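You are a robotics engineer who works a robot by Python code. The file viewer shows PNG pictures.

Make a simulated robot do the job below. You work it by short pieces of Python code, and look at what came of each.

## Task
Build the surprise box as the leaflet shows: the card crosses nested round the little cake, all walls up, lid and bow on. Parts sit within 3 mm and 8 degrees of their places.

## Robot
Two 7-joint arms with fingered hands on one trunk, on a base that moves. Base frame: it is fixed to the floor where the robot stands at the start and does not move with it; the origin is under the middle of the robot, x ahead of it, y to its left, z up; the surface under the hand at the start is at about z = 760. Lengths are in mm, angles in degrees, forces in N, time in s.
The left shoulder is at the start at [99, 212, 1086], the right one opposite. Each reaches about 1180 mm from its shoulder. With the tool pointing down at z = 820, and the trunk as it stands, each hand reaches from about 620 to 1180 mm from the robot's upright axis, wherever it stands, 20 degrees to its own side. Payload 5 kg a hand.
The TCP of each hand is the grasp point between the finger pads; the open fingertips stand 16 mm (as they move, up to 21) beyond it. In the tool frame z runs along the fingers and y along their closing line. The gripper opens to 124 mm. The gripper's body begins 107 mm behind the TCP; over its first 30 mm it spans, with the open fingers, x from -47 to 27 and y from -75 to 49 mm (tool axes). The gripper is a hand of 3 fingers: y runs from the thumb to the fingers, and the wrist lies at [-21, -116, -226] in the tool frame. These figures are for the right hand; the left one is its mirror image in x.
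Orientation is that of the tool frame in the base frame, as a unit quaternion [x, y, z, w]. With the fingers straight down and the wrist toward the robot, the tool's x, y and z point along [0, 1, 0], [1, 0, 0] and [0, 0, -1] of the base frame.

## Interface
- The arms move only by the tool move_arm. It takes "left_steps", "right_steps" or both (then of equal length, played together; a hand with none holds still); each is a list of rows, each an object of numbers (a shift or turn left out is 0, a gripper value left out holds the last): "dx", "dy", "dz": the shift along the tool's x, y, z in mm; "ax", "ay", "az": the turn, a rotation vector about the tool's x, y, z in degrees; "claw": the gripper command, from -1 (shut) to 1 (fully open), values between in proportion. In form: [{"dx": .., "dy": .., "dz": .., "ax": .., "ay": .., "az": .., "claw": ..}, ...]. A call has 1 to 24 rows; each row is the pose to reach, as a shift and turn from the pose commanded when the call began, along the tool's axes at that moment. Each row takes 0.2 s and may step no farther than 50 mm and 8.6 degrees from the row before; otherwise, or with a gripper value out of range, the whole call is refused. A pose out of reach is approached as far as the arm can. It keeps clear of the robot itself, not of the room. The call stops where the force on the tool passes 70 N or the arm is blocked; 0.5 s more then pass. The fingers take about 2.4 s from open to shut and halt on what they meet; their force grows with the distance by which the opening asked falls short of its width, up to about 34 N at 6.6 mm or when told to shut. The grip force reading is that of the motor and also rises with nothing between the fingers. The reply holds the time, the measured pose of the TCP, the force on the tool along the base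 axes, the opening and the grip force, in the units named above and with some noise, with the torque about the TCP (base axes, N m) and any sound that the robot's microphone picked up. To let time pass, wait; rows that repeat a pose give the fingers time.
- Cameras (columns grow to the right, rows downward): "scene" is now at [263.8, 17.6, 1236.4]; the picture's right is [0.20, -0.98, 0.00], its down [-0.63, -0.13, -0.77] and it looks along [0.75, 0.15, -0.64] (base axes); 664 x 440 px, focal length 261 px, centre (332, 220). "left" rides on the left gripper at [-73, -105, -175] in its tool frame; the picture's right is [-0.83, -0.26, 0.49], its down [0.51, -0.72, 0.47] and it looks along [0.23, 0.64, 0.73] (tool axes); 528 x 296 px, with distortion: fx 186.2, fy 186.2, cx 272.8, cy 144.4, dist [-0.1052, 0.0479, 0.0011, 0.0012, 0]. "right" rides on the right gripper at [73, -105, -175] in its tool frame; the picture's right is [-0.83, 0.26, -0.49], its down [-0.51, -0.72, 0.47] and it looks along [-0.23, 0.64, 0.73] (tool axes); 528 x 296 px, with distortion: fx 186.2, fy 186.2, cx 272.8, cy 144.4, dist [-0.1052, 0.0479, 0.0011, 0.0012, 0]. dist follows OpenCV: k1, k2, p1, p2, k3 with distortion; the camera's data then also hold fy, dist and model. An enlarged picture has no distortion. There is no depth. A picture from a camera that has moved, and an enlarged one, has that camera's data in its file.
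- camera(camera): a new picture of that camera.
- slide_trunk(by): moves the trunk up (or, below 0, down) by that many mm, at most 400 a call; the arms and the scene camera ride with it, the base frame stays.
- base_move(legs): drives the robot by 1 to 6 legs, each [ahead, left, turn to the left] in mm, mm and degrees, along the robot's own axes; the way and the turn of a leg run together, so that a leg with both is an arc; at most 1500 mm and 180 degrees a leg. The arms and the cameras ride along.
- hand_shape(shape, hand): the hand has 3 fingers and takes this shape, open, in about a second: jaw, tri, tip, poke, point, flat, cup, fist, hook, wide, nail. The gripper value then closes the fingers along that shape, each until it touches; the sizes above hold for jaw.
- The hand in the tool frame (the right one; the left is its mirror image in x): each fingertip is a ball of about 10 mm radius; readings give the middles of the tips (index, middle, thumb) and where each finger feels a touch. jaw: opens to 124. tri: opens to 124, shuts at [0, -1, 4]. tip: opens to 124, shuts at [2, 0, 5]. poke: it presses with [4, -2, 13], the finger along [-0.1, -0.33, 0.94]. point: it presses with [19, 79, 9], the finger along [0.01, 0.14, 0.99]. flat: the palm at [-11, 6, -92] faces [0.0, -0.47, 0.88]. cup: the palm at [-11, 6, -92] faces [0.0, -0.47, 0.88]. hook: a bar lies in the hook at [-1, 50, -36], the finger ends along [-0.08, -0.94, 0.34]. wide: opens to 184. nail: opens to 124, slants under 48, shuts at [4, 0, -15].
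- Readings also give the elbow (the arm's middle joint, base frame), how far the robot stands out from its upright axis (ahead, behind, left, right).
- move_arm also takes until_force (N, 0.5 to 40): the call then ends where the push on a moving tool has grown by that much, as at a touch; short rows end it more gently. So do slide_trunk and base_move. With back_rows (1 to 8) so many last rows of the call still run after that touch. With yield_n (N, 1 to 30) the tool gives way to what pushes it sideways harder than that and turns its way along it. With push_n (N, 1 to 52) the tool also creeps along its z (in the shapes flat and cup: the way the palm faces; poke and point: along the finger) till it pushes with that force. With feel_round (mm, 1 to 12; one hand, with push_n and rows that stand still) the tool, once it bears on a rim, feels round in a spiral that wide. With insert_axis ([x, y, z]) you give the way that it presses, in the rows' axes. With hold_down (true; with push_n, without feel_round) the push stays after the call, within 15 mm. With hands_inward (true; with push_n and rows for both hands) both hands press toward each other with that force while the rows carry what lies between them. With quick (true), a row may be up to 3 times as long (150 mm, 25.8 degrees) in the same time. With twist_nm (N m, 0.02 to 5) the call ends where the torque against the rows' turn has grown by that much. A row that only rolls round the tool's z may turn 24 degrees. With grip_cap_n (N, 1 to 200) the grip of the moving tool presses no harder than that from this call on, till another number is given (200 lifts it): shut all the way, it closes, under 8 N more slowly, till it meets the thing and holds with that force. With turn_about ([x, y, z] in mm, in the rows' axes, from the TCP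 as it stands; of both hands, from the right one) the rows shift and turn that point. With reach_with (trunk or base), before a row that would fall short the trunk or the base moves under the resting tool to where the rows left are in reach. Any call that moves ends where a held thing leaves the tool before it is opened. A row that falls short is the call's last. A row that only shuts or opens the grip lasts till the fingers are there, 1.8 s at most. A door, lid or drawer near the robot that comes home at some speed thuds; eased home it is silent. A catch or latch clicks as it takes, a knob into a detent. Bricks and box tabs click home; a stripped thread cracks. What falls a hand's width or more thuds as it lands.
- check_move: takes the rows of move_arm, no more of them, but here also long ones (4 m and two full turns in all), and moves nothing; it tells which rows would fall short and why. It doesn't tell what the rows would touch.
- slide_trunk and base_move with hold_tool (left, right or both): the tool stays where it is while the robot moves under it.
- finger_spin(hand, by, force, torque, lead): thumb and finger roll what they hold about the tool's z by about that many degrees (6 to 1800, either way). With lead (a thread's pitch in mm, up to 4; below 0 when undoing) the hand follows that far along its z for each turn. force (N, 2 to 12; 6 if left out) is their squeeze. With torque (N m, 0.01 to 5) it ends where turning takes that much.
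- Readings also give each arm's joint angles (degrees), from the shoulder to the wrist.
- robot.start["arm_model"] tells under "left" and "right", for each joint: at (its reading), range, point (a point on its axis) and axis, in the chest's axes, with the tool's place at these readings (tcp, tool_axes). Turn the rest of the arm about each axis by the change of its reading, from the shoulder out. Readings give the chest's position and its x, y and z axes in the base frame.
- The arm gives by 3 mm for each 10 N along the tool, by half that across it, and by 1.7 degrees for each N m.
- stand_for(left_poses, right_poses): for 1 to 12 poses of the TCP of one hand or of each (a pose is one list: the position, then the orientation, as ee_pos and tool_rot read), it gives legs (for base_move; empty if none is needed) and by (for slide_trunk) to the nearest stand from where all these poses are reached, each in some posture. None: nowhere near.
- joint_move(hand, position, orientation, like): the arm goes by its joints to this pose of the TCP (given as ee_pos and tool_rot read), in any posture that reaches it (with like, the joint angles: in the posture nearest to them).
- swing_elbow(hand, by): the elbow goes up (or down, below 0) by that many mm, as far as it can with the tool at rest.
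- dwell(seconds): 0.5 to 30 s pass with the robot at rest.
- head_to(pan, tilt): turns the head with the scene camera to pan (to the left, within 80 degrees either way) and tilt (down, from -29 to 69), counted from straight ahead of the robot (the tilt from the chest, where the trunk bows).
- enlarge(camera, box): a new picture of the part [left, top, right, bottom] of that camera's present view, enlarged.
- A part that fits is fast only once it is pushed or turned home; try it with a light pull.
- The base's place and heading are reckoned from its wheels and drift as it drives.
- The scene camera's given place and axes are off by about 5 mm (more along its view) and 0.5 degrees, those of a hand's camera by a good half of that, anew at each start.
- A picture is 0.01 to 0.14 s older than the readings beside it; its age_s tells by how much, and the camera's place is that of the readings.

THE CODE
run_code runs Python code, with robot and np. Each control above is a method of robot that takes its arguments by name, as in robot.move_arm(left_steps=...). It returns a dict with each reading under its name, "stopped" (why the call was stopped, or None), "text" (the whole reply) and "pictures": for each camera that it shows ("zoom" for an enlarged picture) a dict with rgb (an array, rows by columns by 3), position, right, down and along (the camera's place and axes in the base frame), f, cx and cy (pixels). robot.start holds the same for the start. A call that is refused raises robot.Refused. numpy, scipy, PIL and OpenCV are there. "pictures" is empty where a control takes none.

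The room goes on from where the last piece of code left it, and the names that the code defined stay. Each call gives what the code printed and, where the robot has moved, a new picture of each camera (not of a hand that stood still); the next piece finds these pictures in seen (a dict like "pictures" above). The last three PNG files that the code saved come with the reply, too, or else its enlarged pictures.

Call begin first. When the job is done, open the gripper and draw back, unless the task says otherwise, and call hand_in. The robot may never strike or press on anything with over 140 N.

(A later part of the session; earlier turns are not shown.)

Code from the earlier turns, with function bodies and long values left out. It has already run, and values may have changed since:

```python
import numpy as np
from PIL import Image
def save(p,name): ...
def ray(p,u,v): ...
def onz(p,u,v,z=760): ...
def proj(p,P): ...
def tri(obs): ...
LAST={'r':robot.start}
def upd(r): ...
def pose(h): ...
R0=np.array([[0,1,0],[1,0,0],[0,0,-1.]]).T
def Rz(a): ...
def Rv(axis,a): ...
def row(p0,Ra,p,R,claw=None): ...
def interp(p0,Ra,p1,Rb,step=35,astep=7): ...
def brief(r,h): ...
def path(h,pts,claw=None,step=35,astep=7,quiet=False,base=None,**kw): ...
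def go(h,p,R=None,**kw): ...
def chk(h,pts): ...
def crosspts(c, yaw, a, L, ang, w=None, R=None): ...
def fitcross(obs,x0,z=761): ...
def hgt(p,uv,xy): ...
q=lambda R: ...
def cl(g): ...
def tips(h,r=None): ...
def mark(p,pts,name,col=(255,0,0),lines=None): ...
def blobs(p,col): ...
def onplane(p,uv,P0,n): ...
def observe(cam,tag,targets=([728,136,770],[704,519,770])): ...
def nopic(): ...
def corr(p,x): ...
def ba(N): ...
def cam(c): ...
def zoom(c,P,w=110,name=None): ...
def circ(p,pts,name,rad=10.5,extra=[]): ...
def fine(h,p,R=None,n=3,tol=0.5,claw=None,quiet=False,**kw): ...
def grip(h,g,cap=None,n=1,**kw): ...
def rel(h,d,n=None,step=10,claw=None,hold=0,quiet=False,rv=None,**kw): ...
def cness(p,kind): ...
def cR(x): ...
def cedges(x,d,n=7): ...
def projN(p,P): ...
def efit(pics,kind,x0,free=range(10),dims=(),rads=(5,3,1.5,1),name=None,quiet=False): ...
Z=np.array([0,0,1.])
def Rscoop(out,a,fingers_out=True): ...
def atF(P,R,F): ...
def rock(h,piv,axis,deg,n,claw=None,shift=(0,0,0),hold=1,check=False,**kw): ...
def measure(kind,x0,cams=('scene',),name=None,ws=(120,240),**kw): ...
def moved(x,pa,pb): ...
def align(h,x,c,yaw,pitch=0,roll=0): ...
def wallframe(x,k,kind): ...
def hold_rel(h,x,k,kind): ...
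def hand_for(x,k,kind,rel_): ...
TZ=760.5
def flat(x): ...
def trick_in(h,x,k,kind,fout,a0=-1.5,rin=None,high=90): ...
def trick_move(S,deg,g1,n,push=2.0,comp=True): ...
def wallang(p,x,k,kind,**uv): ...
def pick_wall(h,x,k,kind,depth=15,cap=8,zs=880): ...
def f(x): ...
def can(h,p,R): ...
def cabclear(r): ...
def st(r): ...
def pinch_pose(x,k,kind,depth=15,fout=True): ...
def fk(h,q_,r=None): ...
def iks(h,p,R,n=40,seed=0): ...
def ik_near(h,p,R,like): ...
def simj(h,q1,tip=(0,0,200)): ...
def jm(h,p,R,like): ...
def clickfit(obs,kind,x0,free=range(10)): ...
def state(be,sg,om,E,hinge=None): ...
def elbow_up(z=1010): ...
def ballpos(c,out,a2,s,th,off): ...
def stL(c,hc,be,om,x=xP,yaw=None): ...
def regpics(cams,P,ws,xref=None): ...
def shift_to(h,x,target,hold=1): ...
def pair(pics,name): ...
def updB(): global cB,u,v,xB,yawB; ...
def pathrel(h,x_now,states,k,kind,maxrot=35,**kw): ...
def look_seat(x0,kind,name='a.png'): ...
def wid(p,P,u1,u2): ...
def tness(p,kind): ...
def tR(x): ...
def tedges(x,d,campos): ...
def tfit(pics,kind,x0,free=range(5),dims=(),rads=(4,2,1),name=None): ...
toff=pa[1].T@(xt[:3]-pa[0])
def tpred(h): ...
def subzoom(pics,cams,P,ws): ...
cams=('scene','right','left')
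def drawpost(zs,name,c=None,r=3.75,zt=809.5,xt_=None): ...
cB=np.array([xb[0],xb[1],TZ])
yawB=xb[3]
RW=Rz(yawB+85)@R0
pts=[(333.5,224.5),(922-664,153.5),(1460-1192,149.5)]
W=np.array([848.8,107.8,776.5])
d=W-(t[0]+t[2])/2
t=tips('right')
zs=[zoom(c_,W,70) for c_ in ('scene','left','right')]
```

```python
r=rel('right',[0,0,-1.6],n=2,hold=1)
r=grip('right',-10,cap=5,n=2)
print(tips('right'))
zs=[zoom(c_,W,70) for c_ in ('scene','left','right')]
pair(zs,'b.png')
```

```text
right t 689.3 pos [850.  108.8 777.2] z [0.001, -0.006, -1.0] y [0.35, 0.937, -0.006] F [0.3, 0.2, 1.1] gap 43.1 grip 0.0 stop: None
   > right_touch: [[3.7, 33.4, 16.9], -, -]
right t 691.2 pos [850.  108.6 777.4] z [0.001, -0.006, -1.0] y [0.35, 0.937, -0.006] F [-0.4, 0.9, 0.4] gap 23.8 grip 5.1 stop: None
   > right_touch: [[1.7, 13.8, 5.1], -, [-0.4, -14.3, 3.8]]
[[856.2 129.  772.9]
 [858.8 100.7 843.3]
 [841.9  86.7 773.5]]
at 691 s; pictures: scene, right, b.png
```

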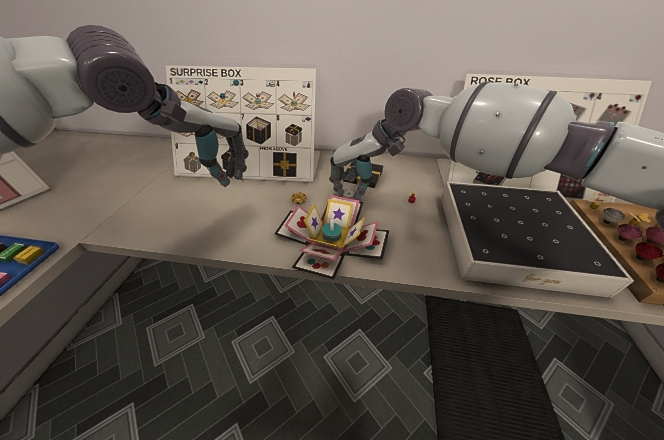

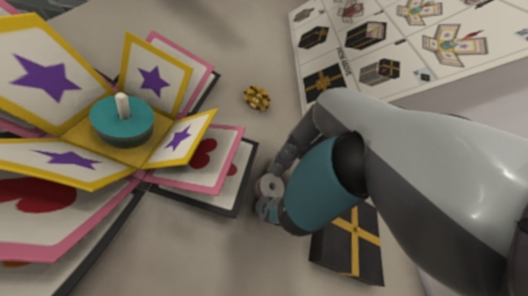

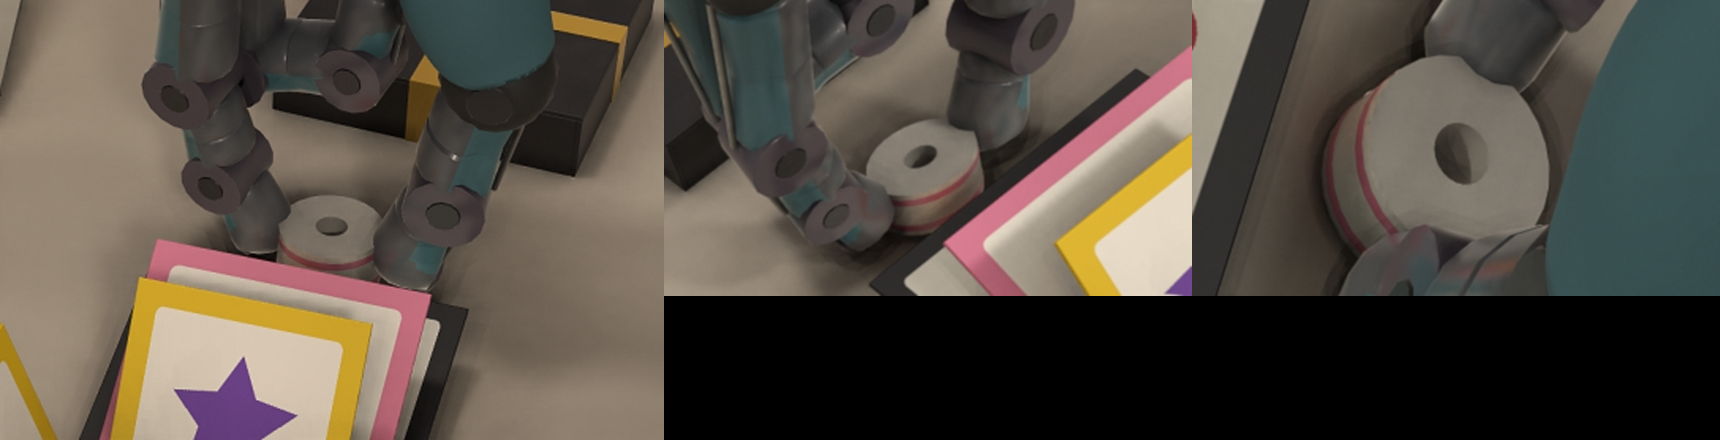

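```python
p,R=pose('right'); toff=R.T@(np.array([848.9,108.2,776.5])-p); tn=R.T@Z
r=rel('right',[0,0,20],step=4)
r=rel('right',[0,0,65],step=15)
RC=Rz(yawB+45)@R0
tgt=np.array([cB[0],cB[1],860.])-RC@toff
r=go('right',tgt,RC,step=25,astep=6); st(r)
tgt[2]=835
r=fine('right',tgt,RC)
print(tpred('right'))
pics=regpics(cams,cB+[0,0,25],(200,200,200))
zs=subzoom(pics,cams,cB+[0,0,55],(60,60,60))
drawpost([zs[0],zs[2]],'a.png')
drawpost([zs[1]],'b.png')
```

```text
right t 692.6 pos [851.  108.9 795.9] z [0.001, -0.006, -1.0] y [0.35, 0.937, -0.006] F [-0.7, 0.5, -0.4] gap 23.8 grip 4.5 stop: None
   > right_touch: [[2.2, 14.8, 4.8], -, [0.6, -14.0, 4.0]]
right t 694.0 pos [850.4 107.1 862.4] z [0.001, -0.006, -1.0] y [0.35, 0.937, -0.006] F [0.4, 0.2, 0.3] gap 24.5 grip 5.1 stop: None
   > right_touch: [[1.9, 14.1, 4.5], -, [1.2, -13.5, 3.6]]
right t 696.5 pos [701.6 147.7 862.3] z [-0.001, 0.003, -1.0] y [0.866, 0.5, 0.001] F [-0.4, 0.1, -0.5] gap 24.5 grip 4.8 stop: None
   > right_touch: [[2.3, 14.1, 5.1], -, [0.5, -14.4, 4.1]]
None [498.2, -357.2, 1109.6] 483 [138.1, 38.3, -96.0, 119.2, 66.1, -63.8, 58.2]
right t 699.0 pos [701.4 145.8 833.4] z [-0.0, -0.004, -1.0] y [0.87, 0.494, -0.002] F [-1.0, -0.2, -0.1] gap 25.4 grip 4.3 stop: None
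   > right_touch: [[2.0, 14.1, 4.8], -, [0.5, -14.0, 3.0]]
[700.3 146.2 832.5   0.1  -0.2]
  reg scene [-0.1 -0.1]
  reg right [0.6 1.3]
  reg left [-1.8 -0.4]
at 699 s; pictures: scene, right, a.png, b.png
```

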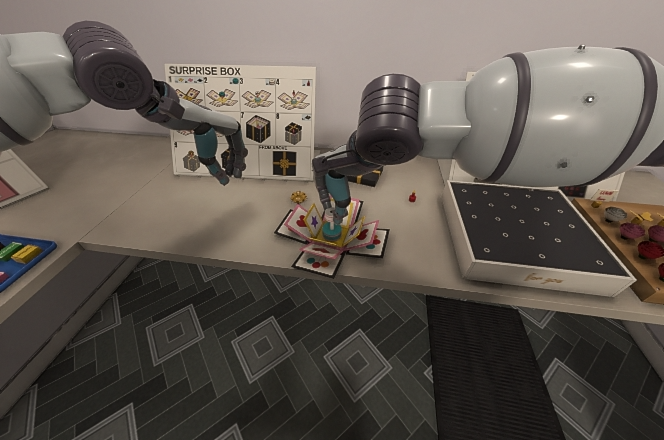

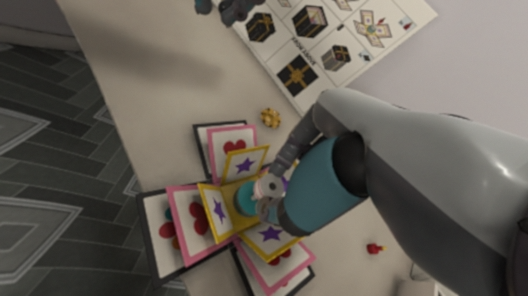

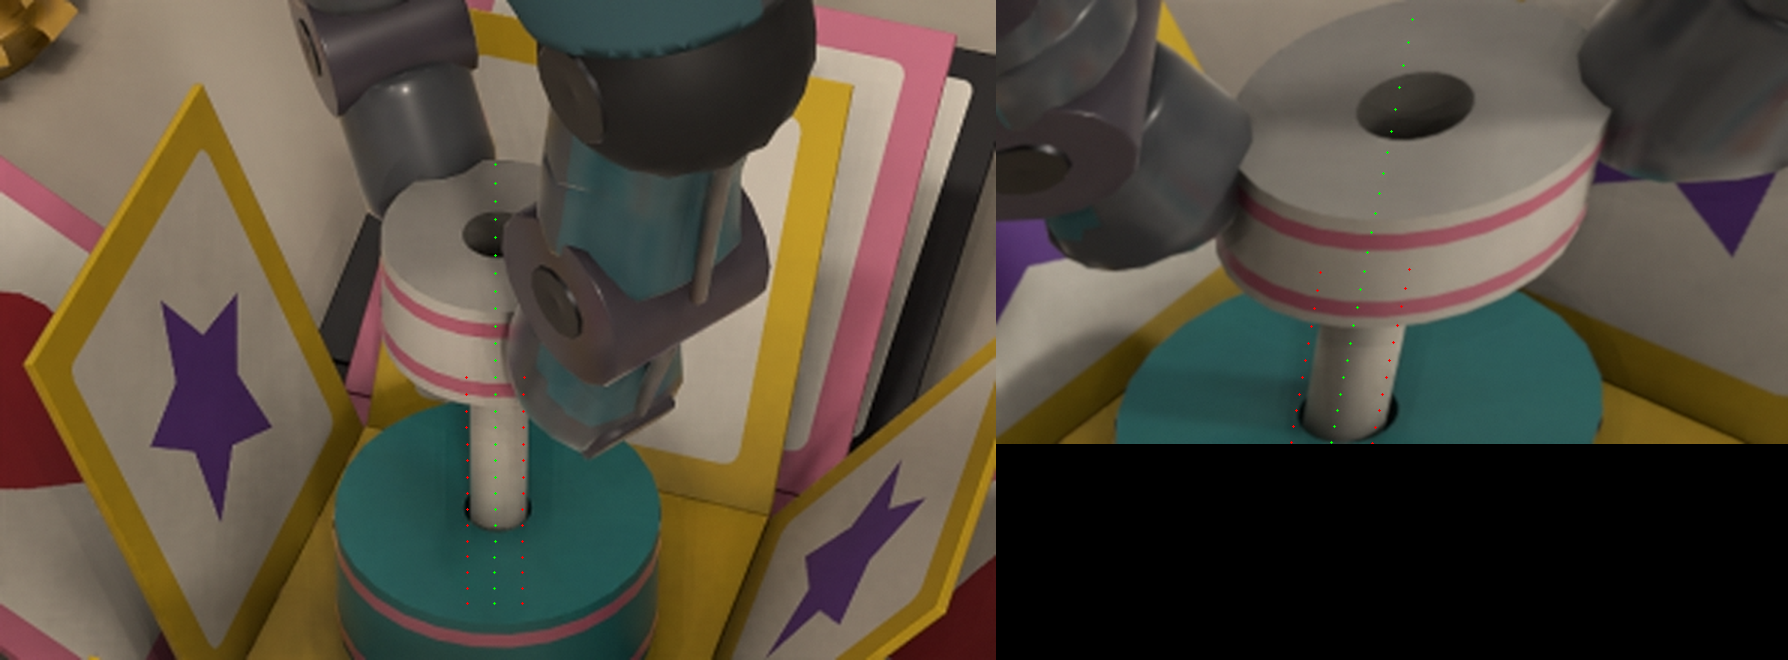

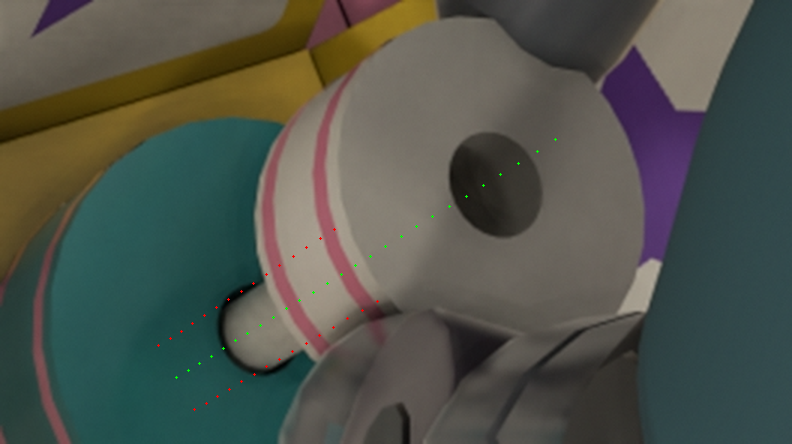

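```python
r=rel('right',[0.5,0.2,-16],step=2,until_force=1.8)
zs=[zoom(c_,cB+[0,0,45],90) for c_ in ('scene','left','right')]
pair(zs,'a.png')
```

```text
right t 701.1 pos [701.1 145.1 817.3] z [-0.0, -0.004, -1.0] y [0.87, 0.494, -0.002] F [-1.0, 0.7, -0.2] gap 25.4 grip 4.6 stop: None
   > right_touch: [[2.4, 13.2, 5.2], -, [0.2, -14.0, 2.3]]
at 701 s; pictures: scene, right, a.png
```

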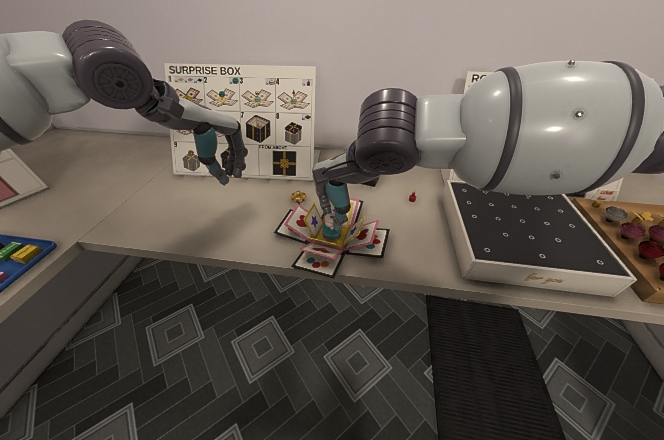

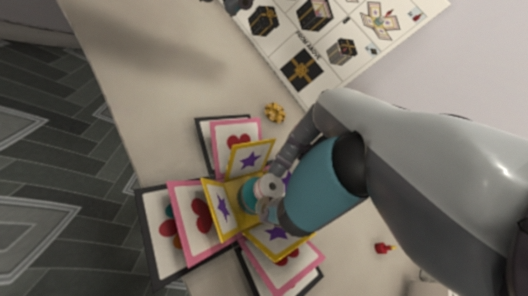

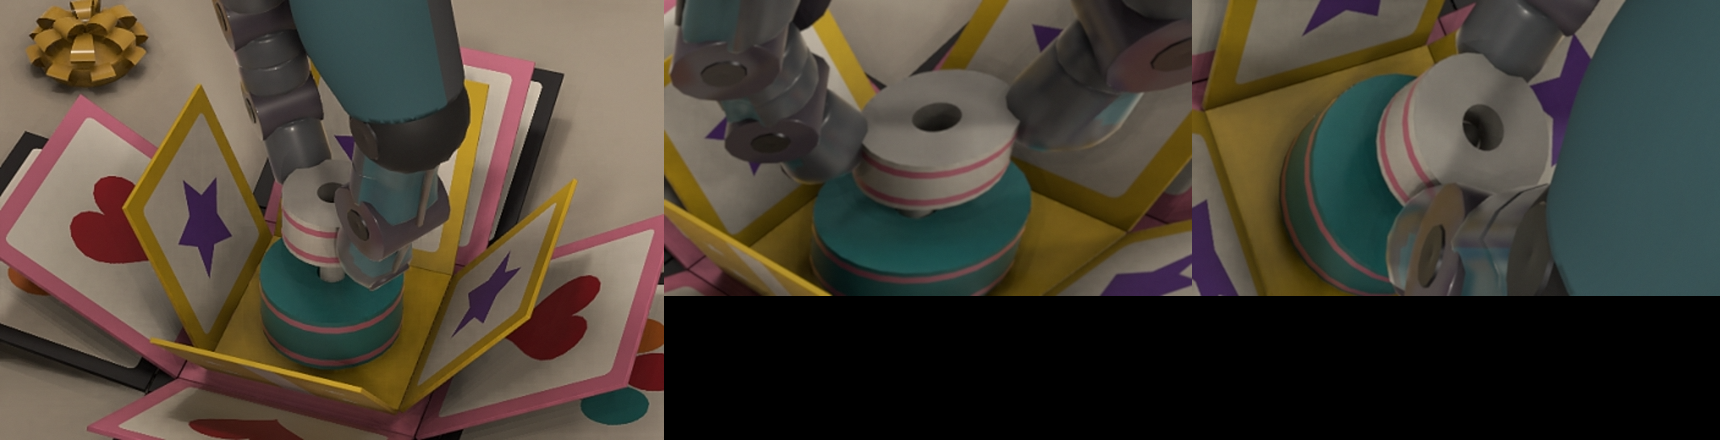

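```python
r=rel('right',[0.3,0.5,-20],step=1.7,until_force=1.8)
if pose('right')[0][2]<803.5:
    r=grip('right',36,n=2)
    r=rel('right',[0,0,60],step=8,until_force=3)
zs=[zoom(c_,cB+[0,0,35],90) for c_ in ('scene','left','right')]
pair(zs,'a.png')
```

```text
right t 704.1 pos [701.9 145.5 801.4] z [-0.0, -0.004, -1.0] y [0.87, 0.494, -0.002] F [0.1, 0.4, 0.9] gap 25.4 grip 4.8 stop: stopped in row 12 (right hand): the force on the tool changed by as much as was asked; the commanded pose now lies on the row's line, as far along as the tool got
   > right_touch: [[2.7, 14.7, 5.7], -, [-0.1, -13.6, 2.6]]
right t 705.6 pos [702.  145.5 801.1] z [-0.0, -0.004, -1.0] y [0.87, 0.494, -0.002] F [-0.2, 0.4, -0.3] gap 36.6 grip 0.0 stop: None
right t 708.4 pos [702.8 144.8 858.7] z [-0.0, -0.004, -1.0] y [0.87, 0.494, -0.002] F [0.4, 0.1, 0.7] gap 36.2 grip 0.0 stop: None
at 708 s; pictures: scene, right, a.png
```

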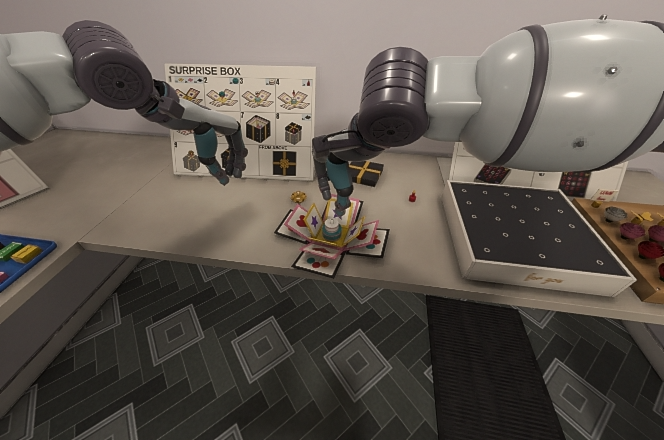

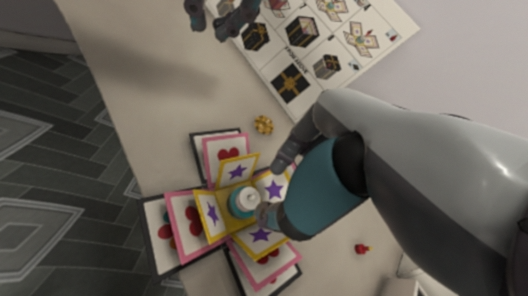

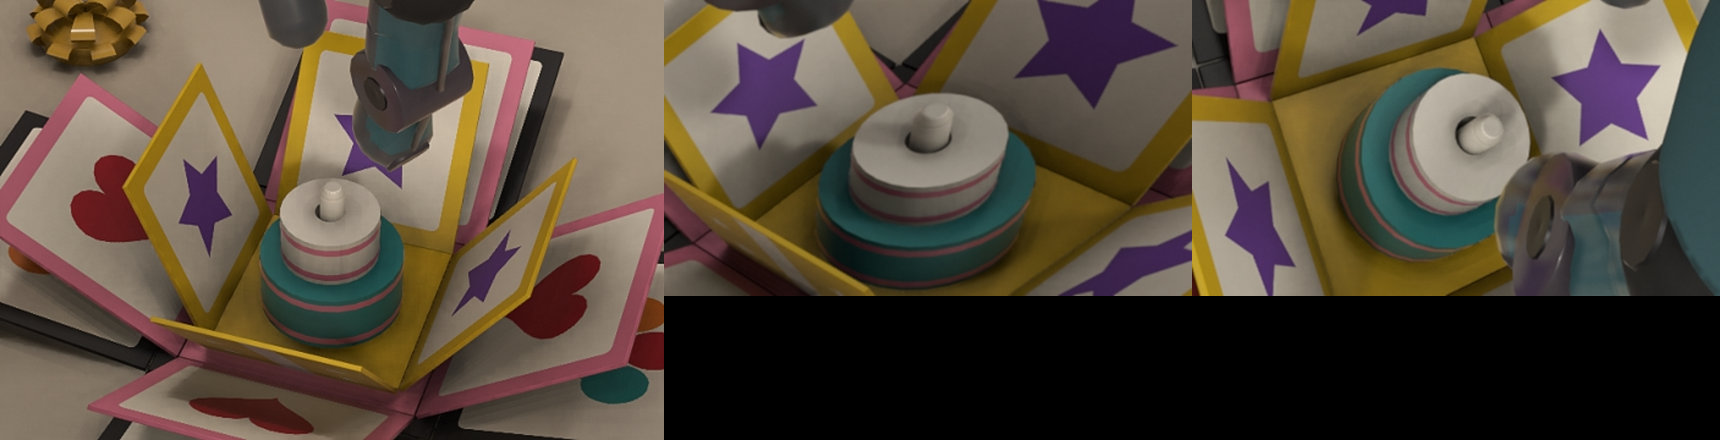

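```python
C=np.array([842.,-58,778])
zs=[zoom(c_,C,50) for c_ in ('scene','right')]
pair(zs,'a.png')
e=robot.enlarge(camera='scene',box=[160,75,325,185])
Image.fromarray(e['pictures']['zoom']['rgb']).resize((1328,880),Image.LANCZOS).save('b.png')
```

```text
at 708 s; pictures: a.png, b.png
```

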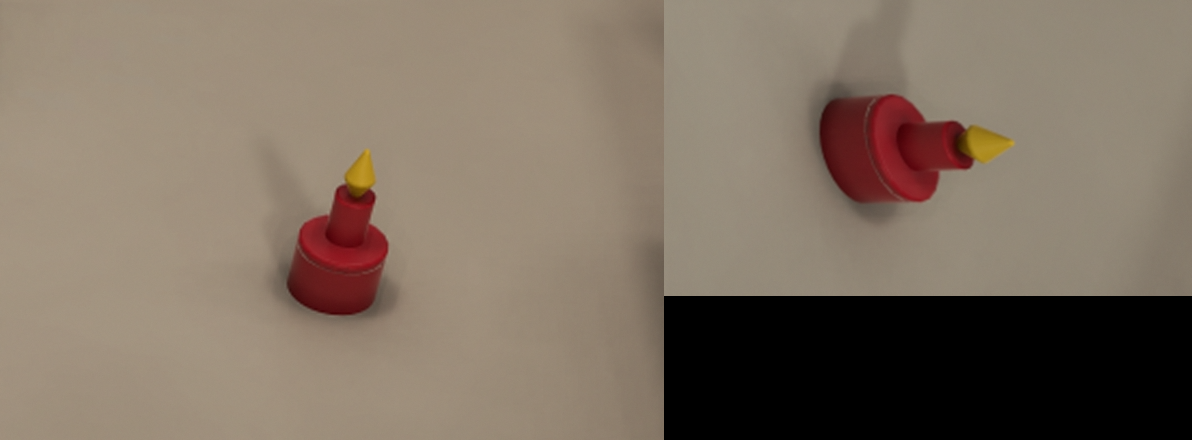

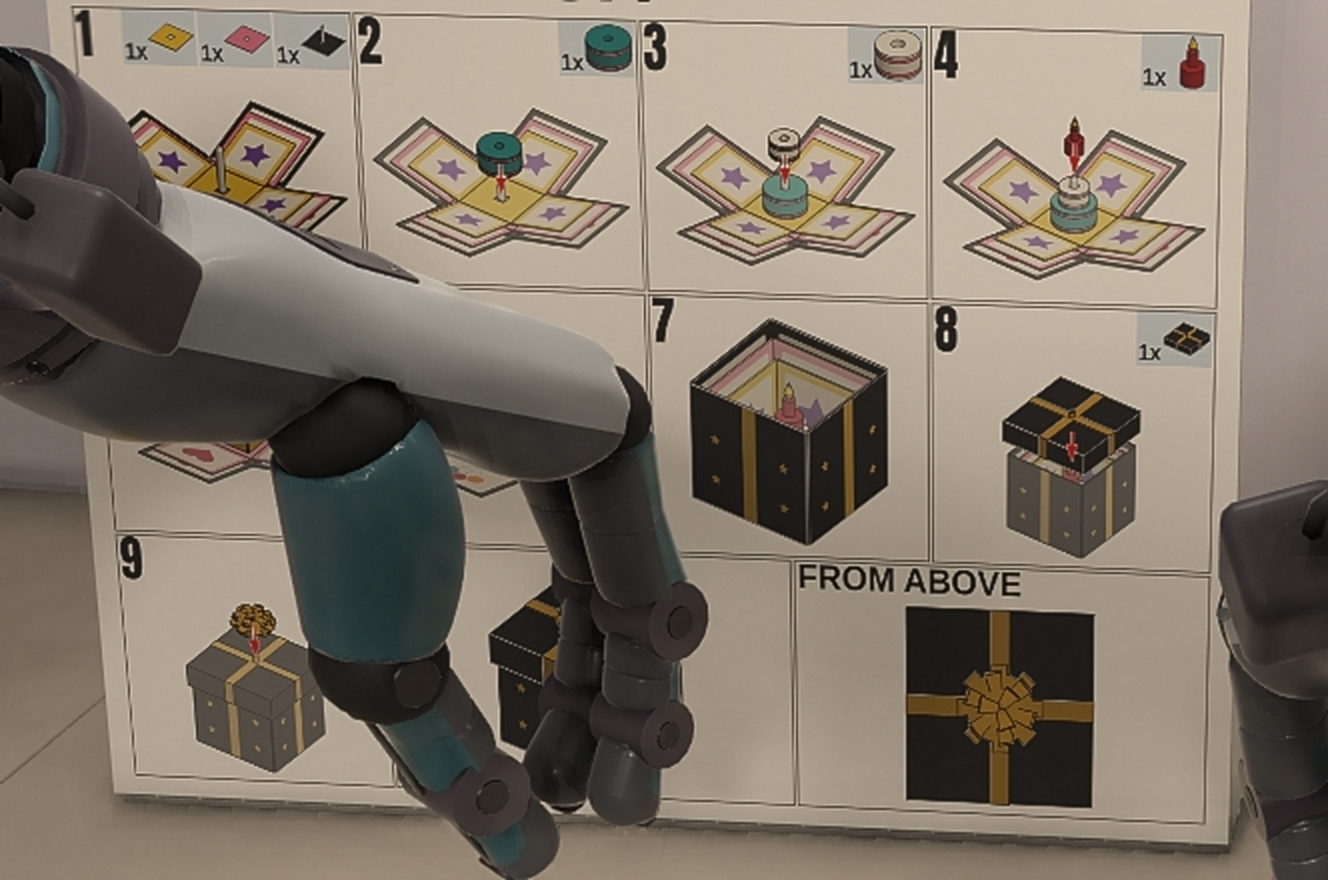

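```python
X,e=tri([(zs[0],367,149.5),(zs[1],1015-664,142)]); print('tip',X,e)
X2,e=tri([(zs[0],355.5,193.5),(zs[1],963-664,145)]); print('stem top',X2,e)
X3,e=tri([(zs[0],343.5,242),(zs[1],903-664,147)]); print('base top',X3,e)
for z_,a,b in [(773,(297.5,238),(388,248)),(784,(336,190),(375,198))]:
    print(np.linalg.norm(onz(zs[0],*a,z_)-onz(zs[0],*b,z_)))
print(onz(zs[0],333,288,TZ), onz(zs[0],338,314,TZ))
print(LAST['r']['text'][:0], robot.start.keys())
```

```text
tip [847.4 -62.1 791.8] [0.1, 0.1]
stem top [847.1 -62.  781.1] [0.1, 0.1]
base top [847.6 -62.2 768.1] [0.2, 0.2]
17.959789168008022
7.723120200791963
[842.2 -60.8 760.5] [833.5 -60.2 760.5]
 dict_keys(['stopped', 'text', 't', 'left_ee_pos', 'left_tool_rot', 'left_contact_force', 'left_moment', 'left_finger_gap', 'left_grip_force', 'left_shape', 'left_fingertips', 'left_joint angles', 'left_elbow', 'right_ee_pos', 'right_tool_rot', 'right_contact_force', 'right_moment', 'right_finger_gap', 'right_grip_force', 'right_shape', 'right_fingertips', 'right_joint angles', 'right_elbow', 'trunk travel left (down, up)', 'robot x, y, heading', 'stands out', 'chest position', 'chest axes', 'head pan, tilt', 'pictures', 'arm_model'])
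at 708 s; pictures: none, as the robot has not moved
```

```python
C=np.array([842.5,-61.3,782.])
RK=Rz(15)@R0
print(can('right',C+[0,0,90],RK)); print(can('right',C,RK))
r=rel('right',[0,0,20],step=20,quiet=True)
r=go('right',C+[0,0,90],RK,step=30); st(r)
zs=[zoom(c_,C,50) for c_ in ('scene','right','left')]
pair(zs,'a.png')
```

```text
every row is in reach
every row is in reach
right t 711.4 pos [843.3 -63.6 872.3] z [-0.002, 0.007, -1.0] y [0.966, 0.258, -0.0] F [0.5, -0.5, -0.3] gap 36.2 grip 0.2 stop: None
None [433.8, -437.9, 1094.6] 384 [139.0, 51.1, -96.8, 103.1, 72.9, -60.7, 43.0]
at 711 s; pictures: scene, right, a.png
```

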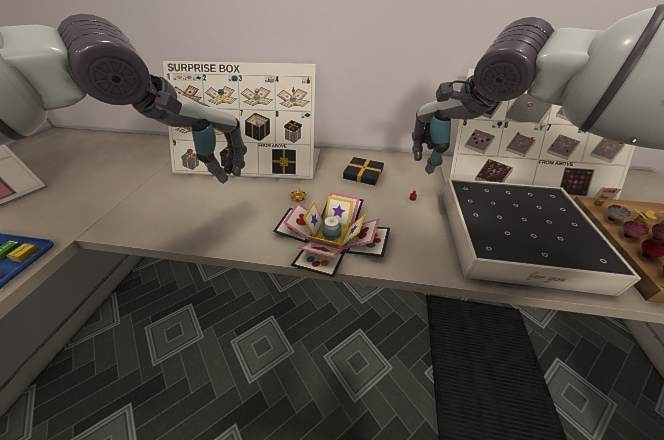

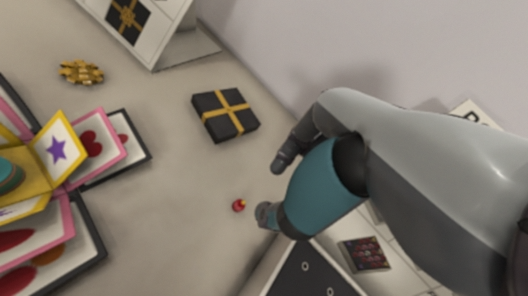

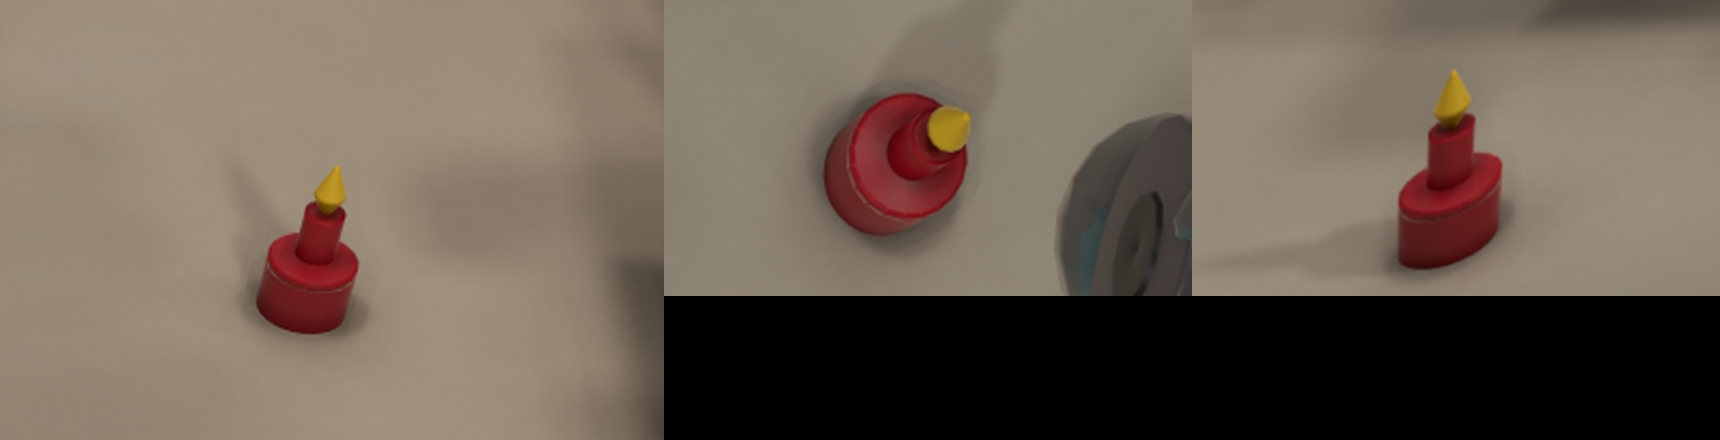

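```python
X,e=tri([(zs[0],337.5,165),(zs[1],969-664,114),(zs[2],1454-1192,69)]); print('tip',X,e)
X3,e=tri([(zs[0],313,259),(zs[1],908-664,155),(zs[2],1451-1192,181)]); print('base top',X3,e)
print(onz(zs[1],908-664,155,772.5))
C=np.array([X3[0],X3[1],782.])
r=grip('right',28)
r=fine('right',C+[0,0,33],RK)
zs=[zoom(c_,C,60) for c_ in ('scene','right','left')]
pair(zs,'a.png'); print(tips('right'))
```

```text
tip [844.1 -61.  794.2] [0.1, 0.2, 0.1]
base top [843.6 -60.8 771.5] [0.0, 0.2, 0.3]
[843.  -60.7 772.5]
right t 712.9 pos [843.  -63.4 872.3] z [-0.001, 0.006, -1.0] y [0.966, 0.258, 0.001] F [-0.6, 0.6, 0.1] gap 27.4 grip 0.0 stop: None
right t 715.7 pos [844.  -60.3 814.7] z [-0.001, 0.006, -1.0] y [0.966, 0.258, 0.001] F [0.0, -0.3, 0.6] gap 27.4 grip 0.0 stop: None
[[866.6 -51.5 809.4]
 [843.9 -74.3 872.2]
 [820.  -67.  811.7]]
at 716 s; pictures: scene, right, a.png
```

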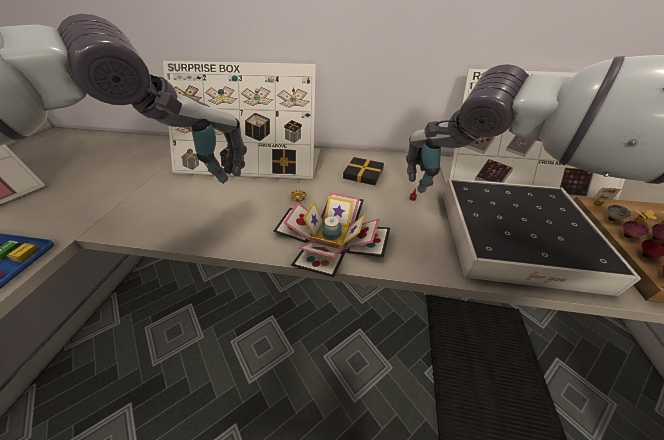

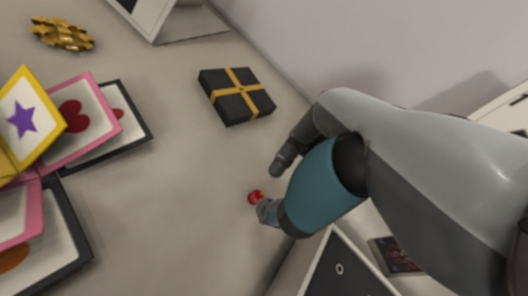

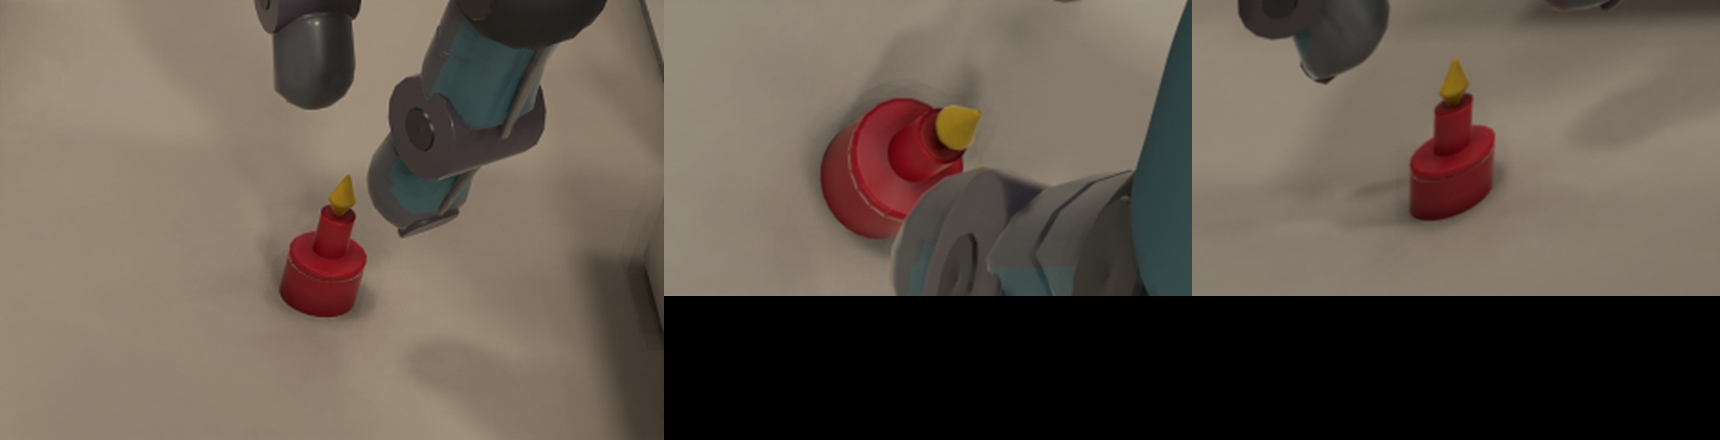

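```python
r=rel('right',[0,0,8],step=8,quiet=True)
r=grip('right',4,n=2)
t=tips('right'); m=(t[0]+t[2])/2; print(t)
zl=zoom('left',m-[0,0,10],45); zsn=zoom('scene',m-[0,0,10],45)
circ(zl,[t[0],t[2]],'a.png'); circ(zsn,[t[0],t[2]],'b.png')
```

```text
right t 717.8 pos [842.6 -61.3 825.2] z [-0.001, 0.006, -1.0] y [0.966, 0.258, 0.001] F [-0.2, -0.3, 0.1] gap 2.7 grip 0.2 stop: None
[[852.7 -56.  819.2]
 [842.5 -75.3 882.7]
 [829.7 -64.8 821. ]]
at 718 s; pictures: scene, right, a.png, b.png
```

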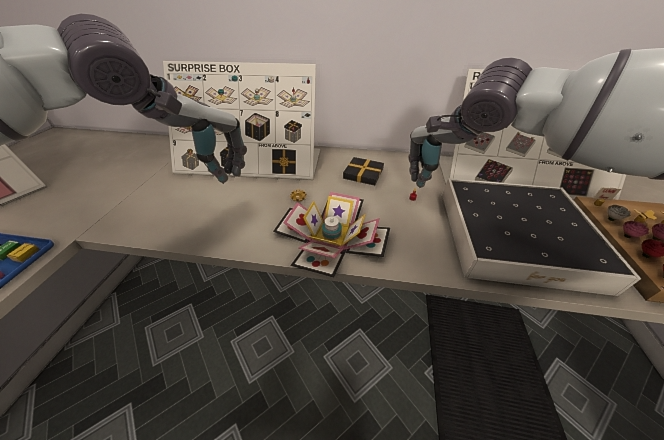

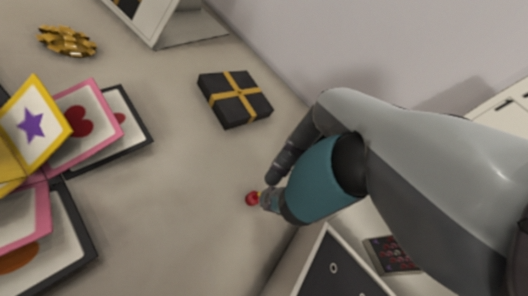

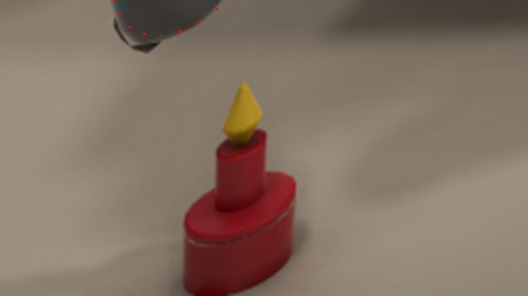

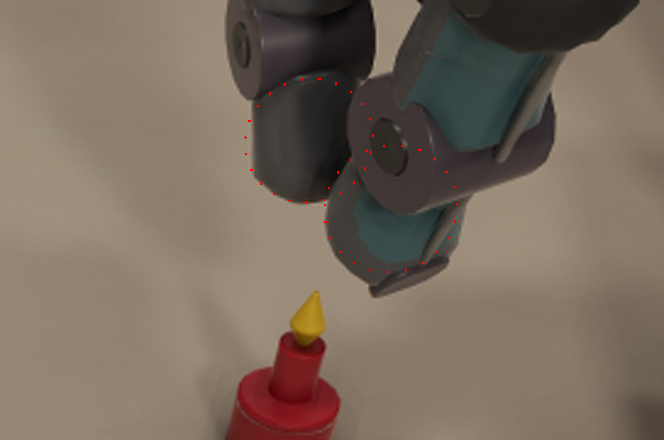

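```python
def centre(h,Wc,tol=0.7,n=3,dz=0):
    for i in range(n):
        t=tips(h); d=Wc-(t[0]+t[2])/2; d[2]=dz if i==0 else 0
        if np.linalg.norm(d)<tol: break
        rel(h,d*np.array([0.8,0.8,1]),n=2,hold=1,quiet=True)
    t=tips(h); print('mid',(t[0]+t[2])/2, t[0],t[2])
C=np.array([843.3,-60.8,772.])
r=grip('right',32)
centre('right',C)
r=rel('right',[0,0,-25],step=5,until_force=1.5)
centre('right',C)
r=rel('right',[0,0,-18],step=3,until_force=1.5)
centre('right',C)
zs=[zoom(c_,C+[0,0,8],60) for c_ in ('scene','right','left')]
pair(zs,'a.png')
```

```text
right t 718.9 pos [842.6 -61.3 825.2] z [-0.001, 0.006, -1.0] y [0.966, 0.258, 0.001] F [-0.2, 0.4, -0.2] gap 28.9 grip 0.1 stop: None
mid [842.9 -60.9 818.4] [868.5 -53.1 817.6] [817.3 -68.7 819.1]
right t 721.7 pos [844.3 -62.2 799.1] z [-0.001, 0.006, -1.0] y [0.966, 0.258, 0.001] F [0.0, -0.2, -0.5] gap 28.9 grip 0.0 stop: None
mid [843.1 -61.3 793.4] [868.7 -53.5 792.6] [817.5 -69.1 794.1]
right t 724.8 pos [843.  -63.2 781.2] z [-0.001, 0.006, -1.0] y [0.966, 0.258, 0.001] F [-0.3, -0.3, -0.2] gap 28.9 grip 0.1 stop: None
mid [843.4 -60.9 776.8] [869.  -53.1 776. ] [817.8 -68.7 777.5]
at 726 s; pictures: scene, right, a.png
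```

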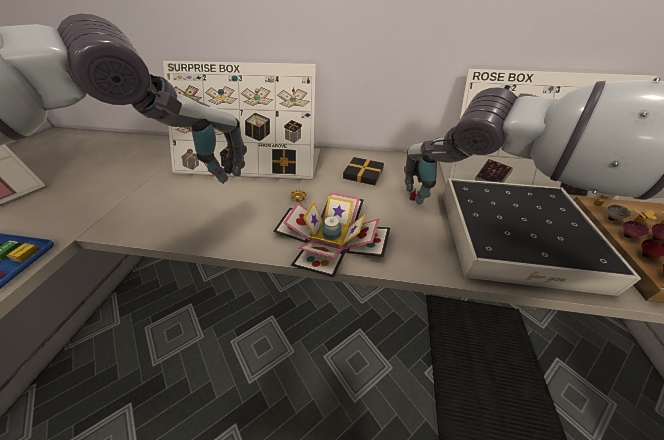

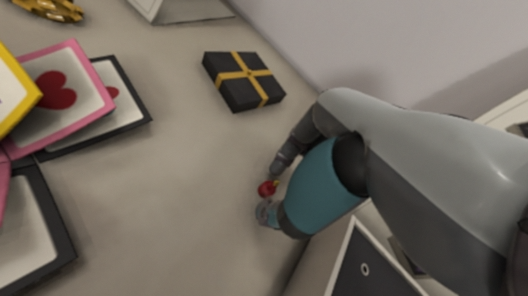

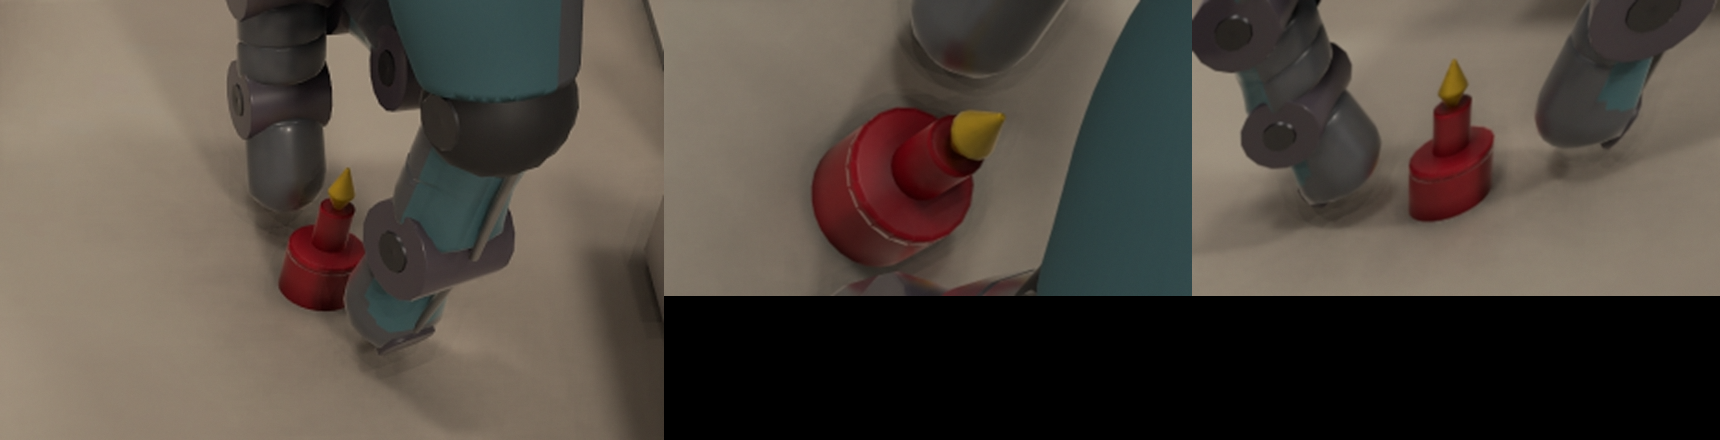

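```python
p,R=pose('right'); yv=R[:,1]; ax=np.cross(yv,Z)  # + raises the index side
r=rel('right',[0,0,0],n=2,rv=ax/np.linalg.norm(ax)*2.0,quiet=True)
r=grip('right',23)
centre('right',C)
r=rel('right',[0,0,-7],step=1,until_force=1.2)
centre('right',C,tol=0.9)
zs=[zoom(c_,C+[0,0,8],60) for c_ in ('scene','right','left')]
pair(zs,'a.png')
```

```text
right t 727.8 pos [844.1 -61.9 781.4] z [0.027, 0.015, -1.0] y [0.966, 0.258, 0.03] F [0.3, -0.4, 0.5] gap 23.0 grip 0.0 stop: None
mid [843.3 -61.2 776.9] [864.7 -54.4 777.4] [822.  -68.1 776.5]
right t 729.7 pos [842.3 -60.4 777.5] z [0.027, 0.015, -1.0] y [0.965, 0.261, 0.03] F [0.1, -0.7, 0.5] gap 22.6 grip 0.2 stop: stopped in row 7 (right hand): the force on the tool changed by as much as was asked; the commanded pose now lies on the row's line, as far along as the tool got
mid [843.  -60.7 772.7] [863.9 -54.1 772.9] [822.2 -67.4 772.4]
at 731 s; pictures: scene, right, a.png
```

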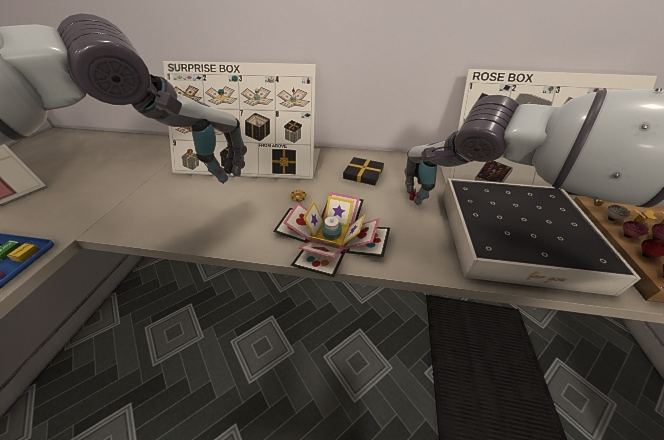

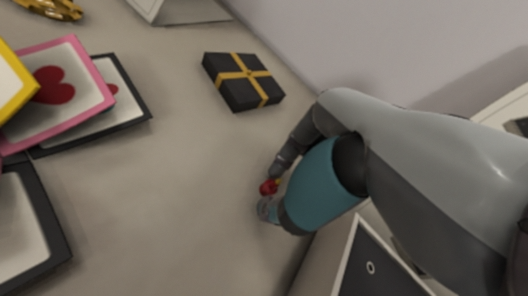

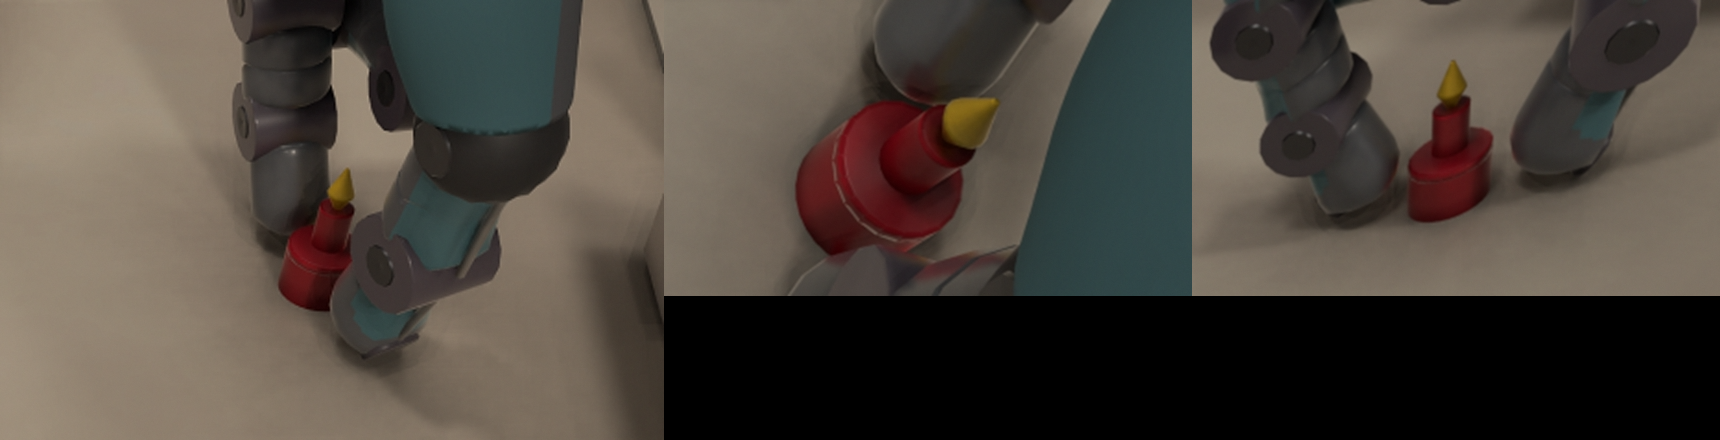

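```python
r=grip('right',-10,cap=4,n=2)
print(tips('right'))
z0=[zoom(c_,C+[0,0,8],60) for c_ in ('scene','right','left')]
pair(z0,'b.png')
p,R=pose('right'); t=tips('right'); m=(t[0]+t[2])/2; m[2]=TZ; toff=R.T@(m-p); tn=R.T@Z
r=rel('right',[0,0,10],step=2.5)
zs=[zoom(c_,C+[0,0,14],60) for c_ in ('scene','right','left')]
pair(zs,'a.png')
```

```text
right t 732.1 pos [844.6 -61.9 776.4] z [0.034, 0.014, -0.999] y [0.966, 0.258, 0.036] F [-0.2, -0.3, 1.6] gap 16.1 grip 3.9 stop: None
   > right_touch: [[1.8, 7.4, 5.3], -, [3.1, -14.2, 7.6]]
[[858.8 -55.3 771.7]
 [840.8 -77.4 840.1]
 [826.4 -66.6 772.8]]
right t 733.2 pos [842.7 -61.8 786.3] z [0.037, 0.015, -0.999] y [0.965, 0.258, 0.039] F [0.3, 0.0, 0.5] gap 16.0 grip 3.9 stop: None
   > right_touch: [[1.2, 7.2, 5.0], -, [0.4, -10.1, 3.6]]
at 733 s; pictures: scene, right, b.png, a.png
```

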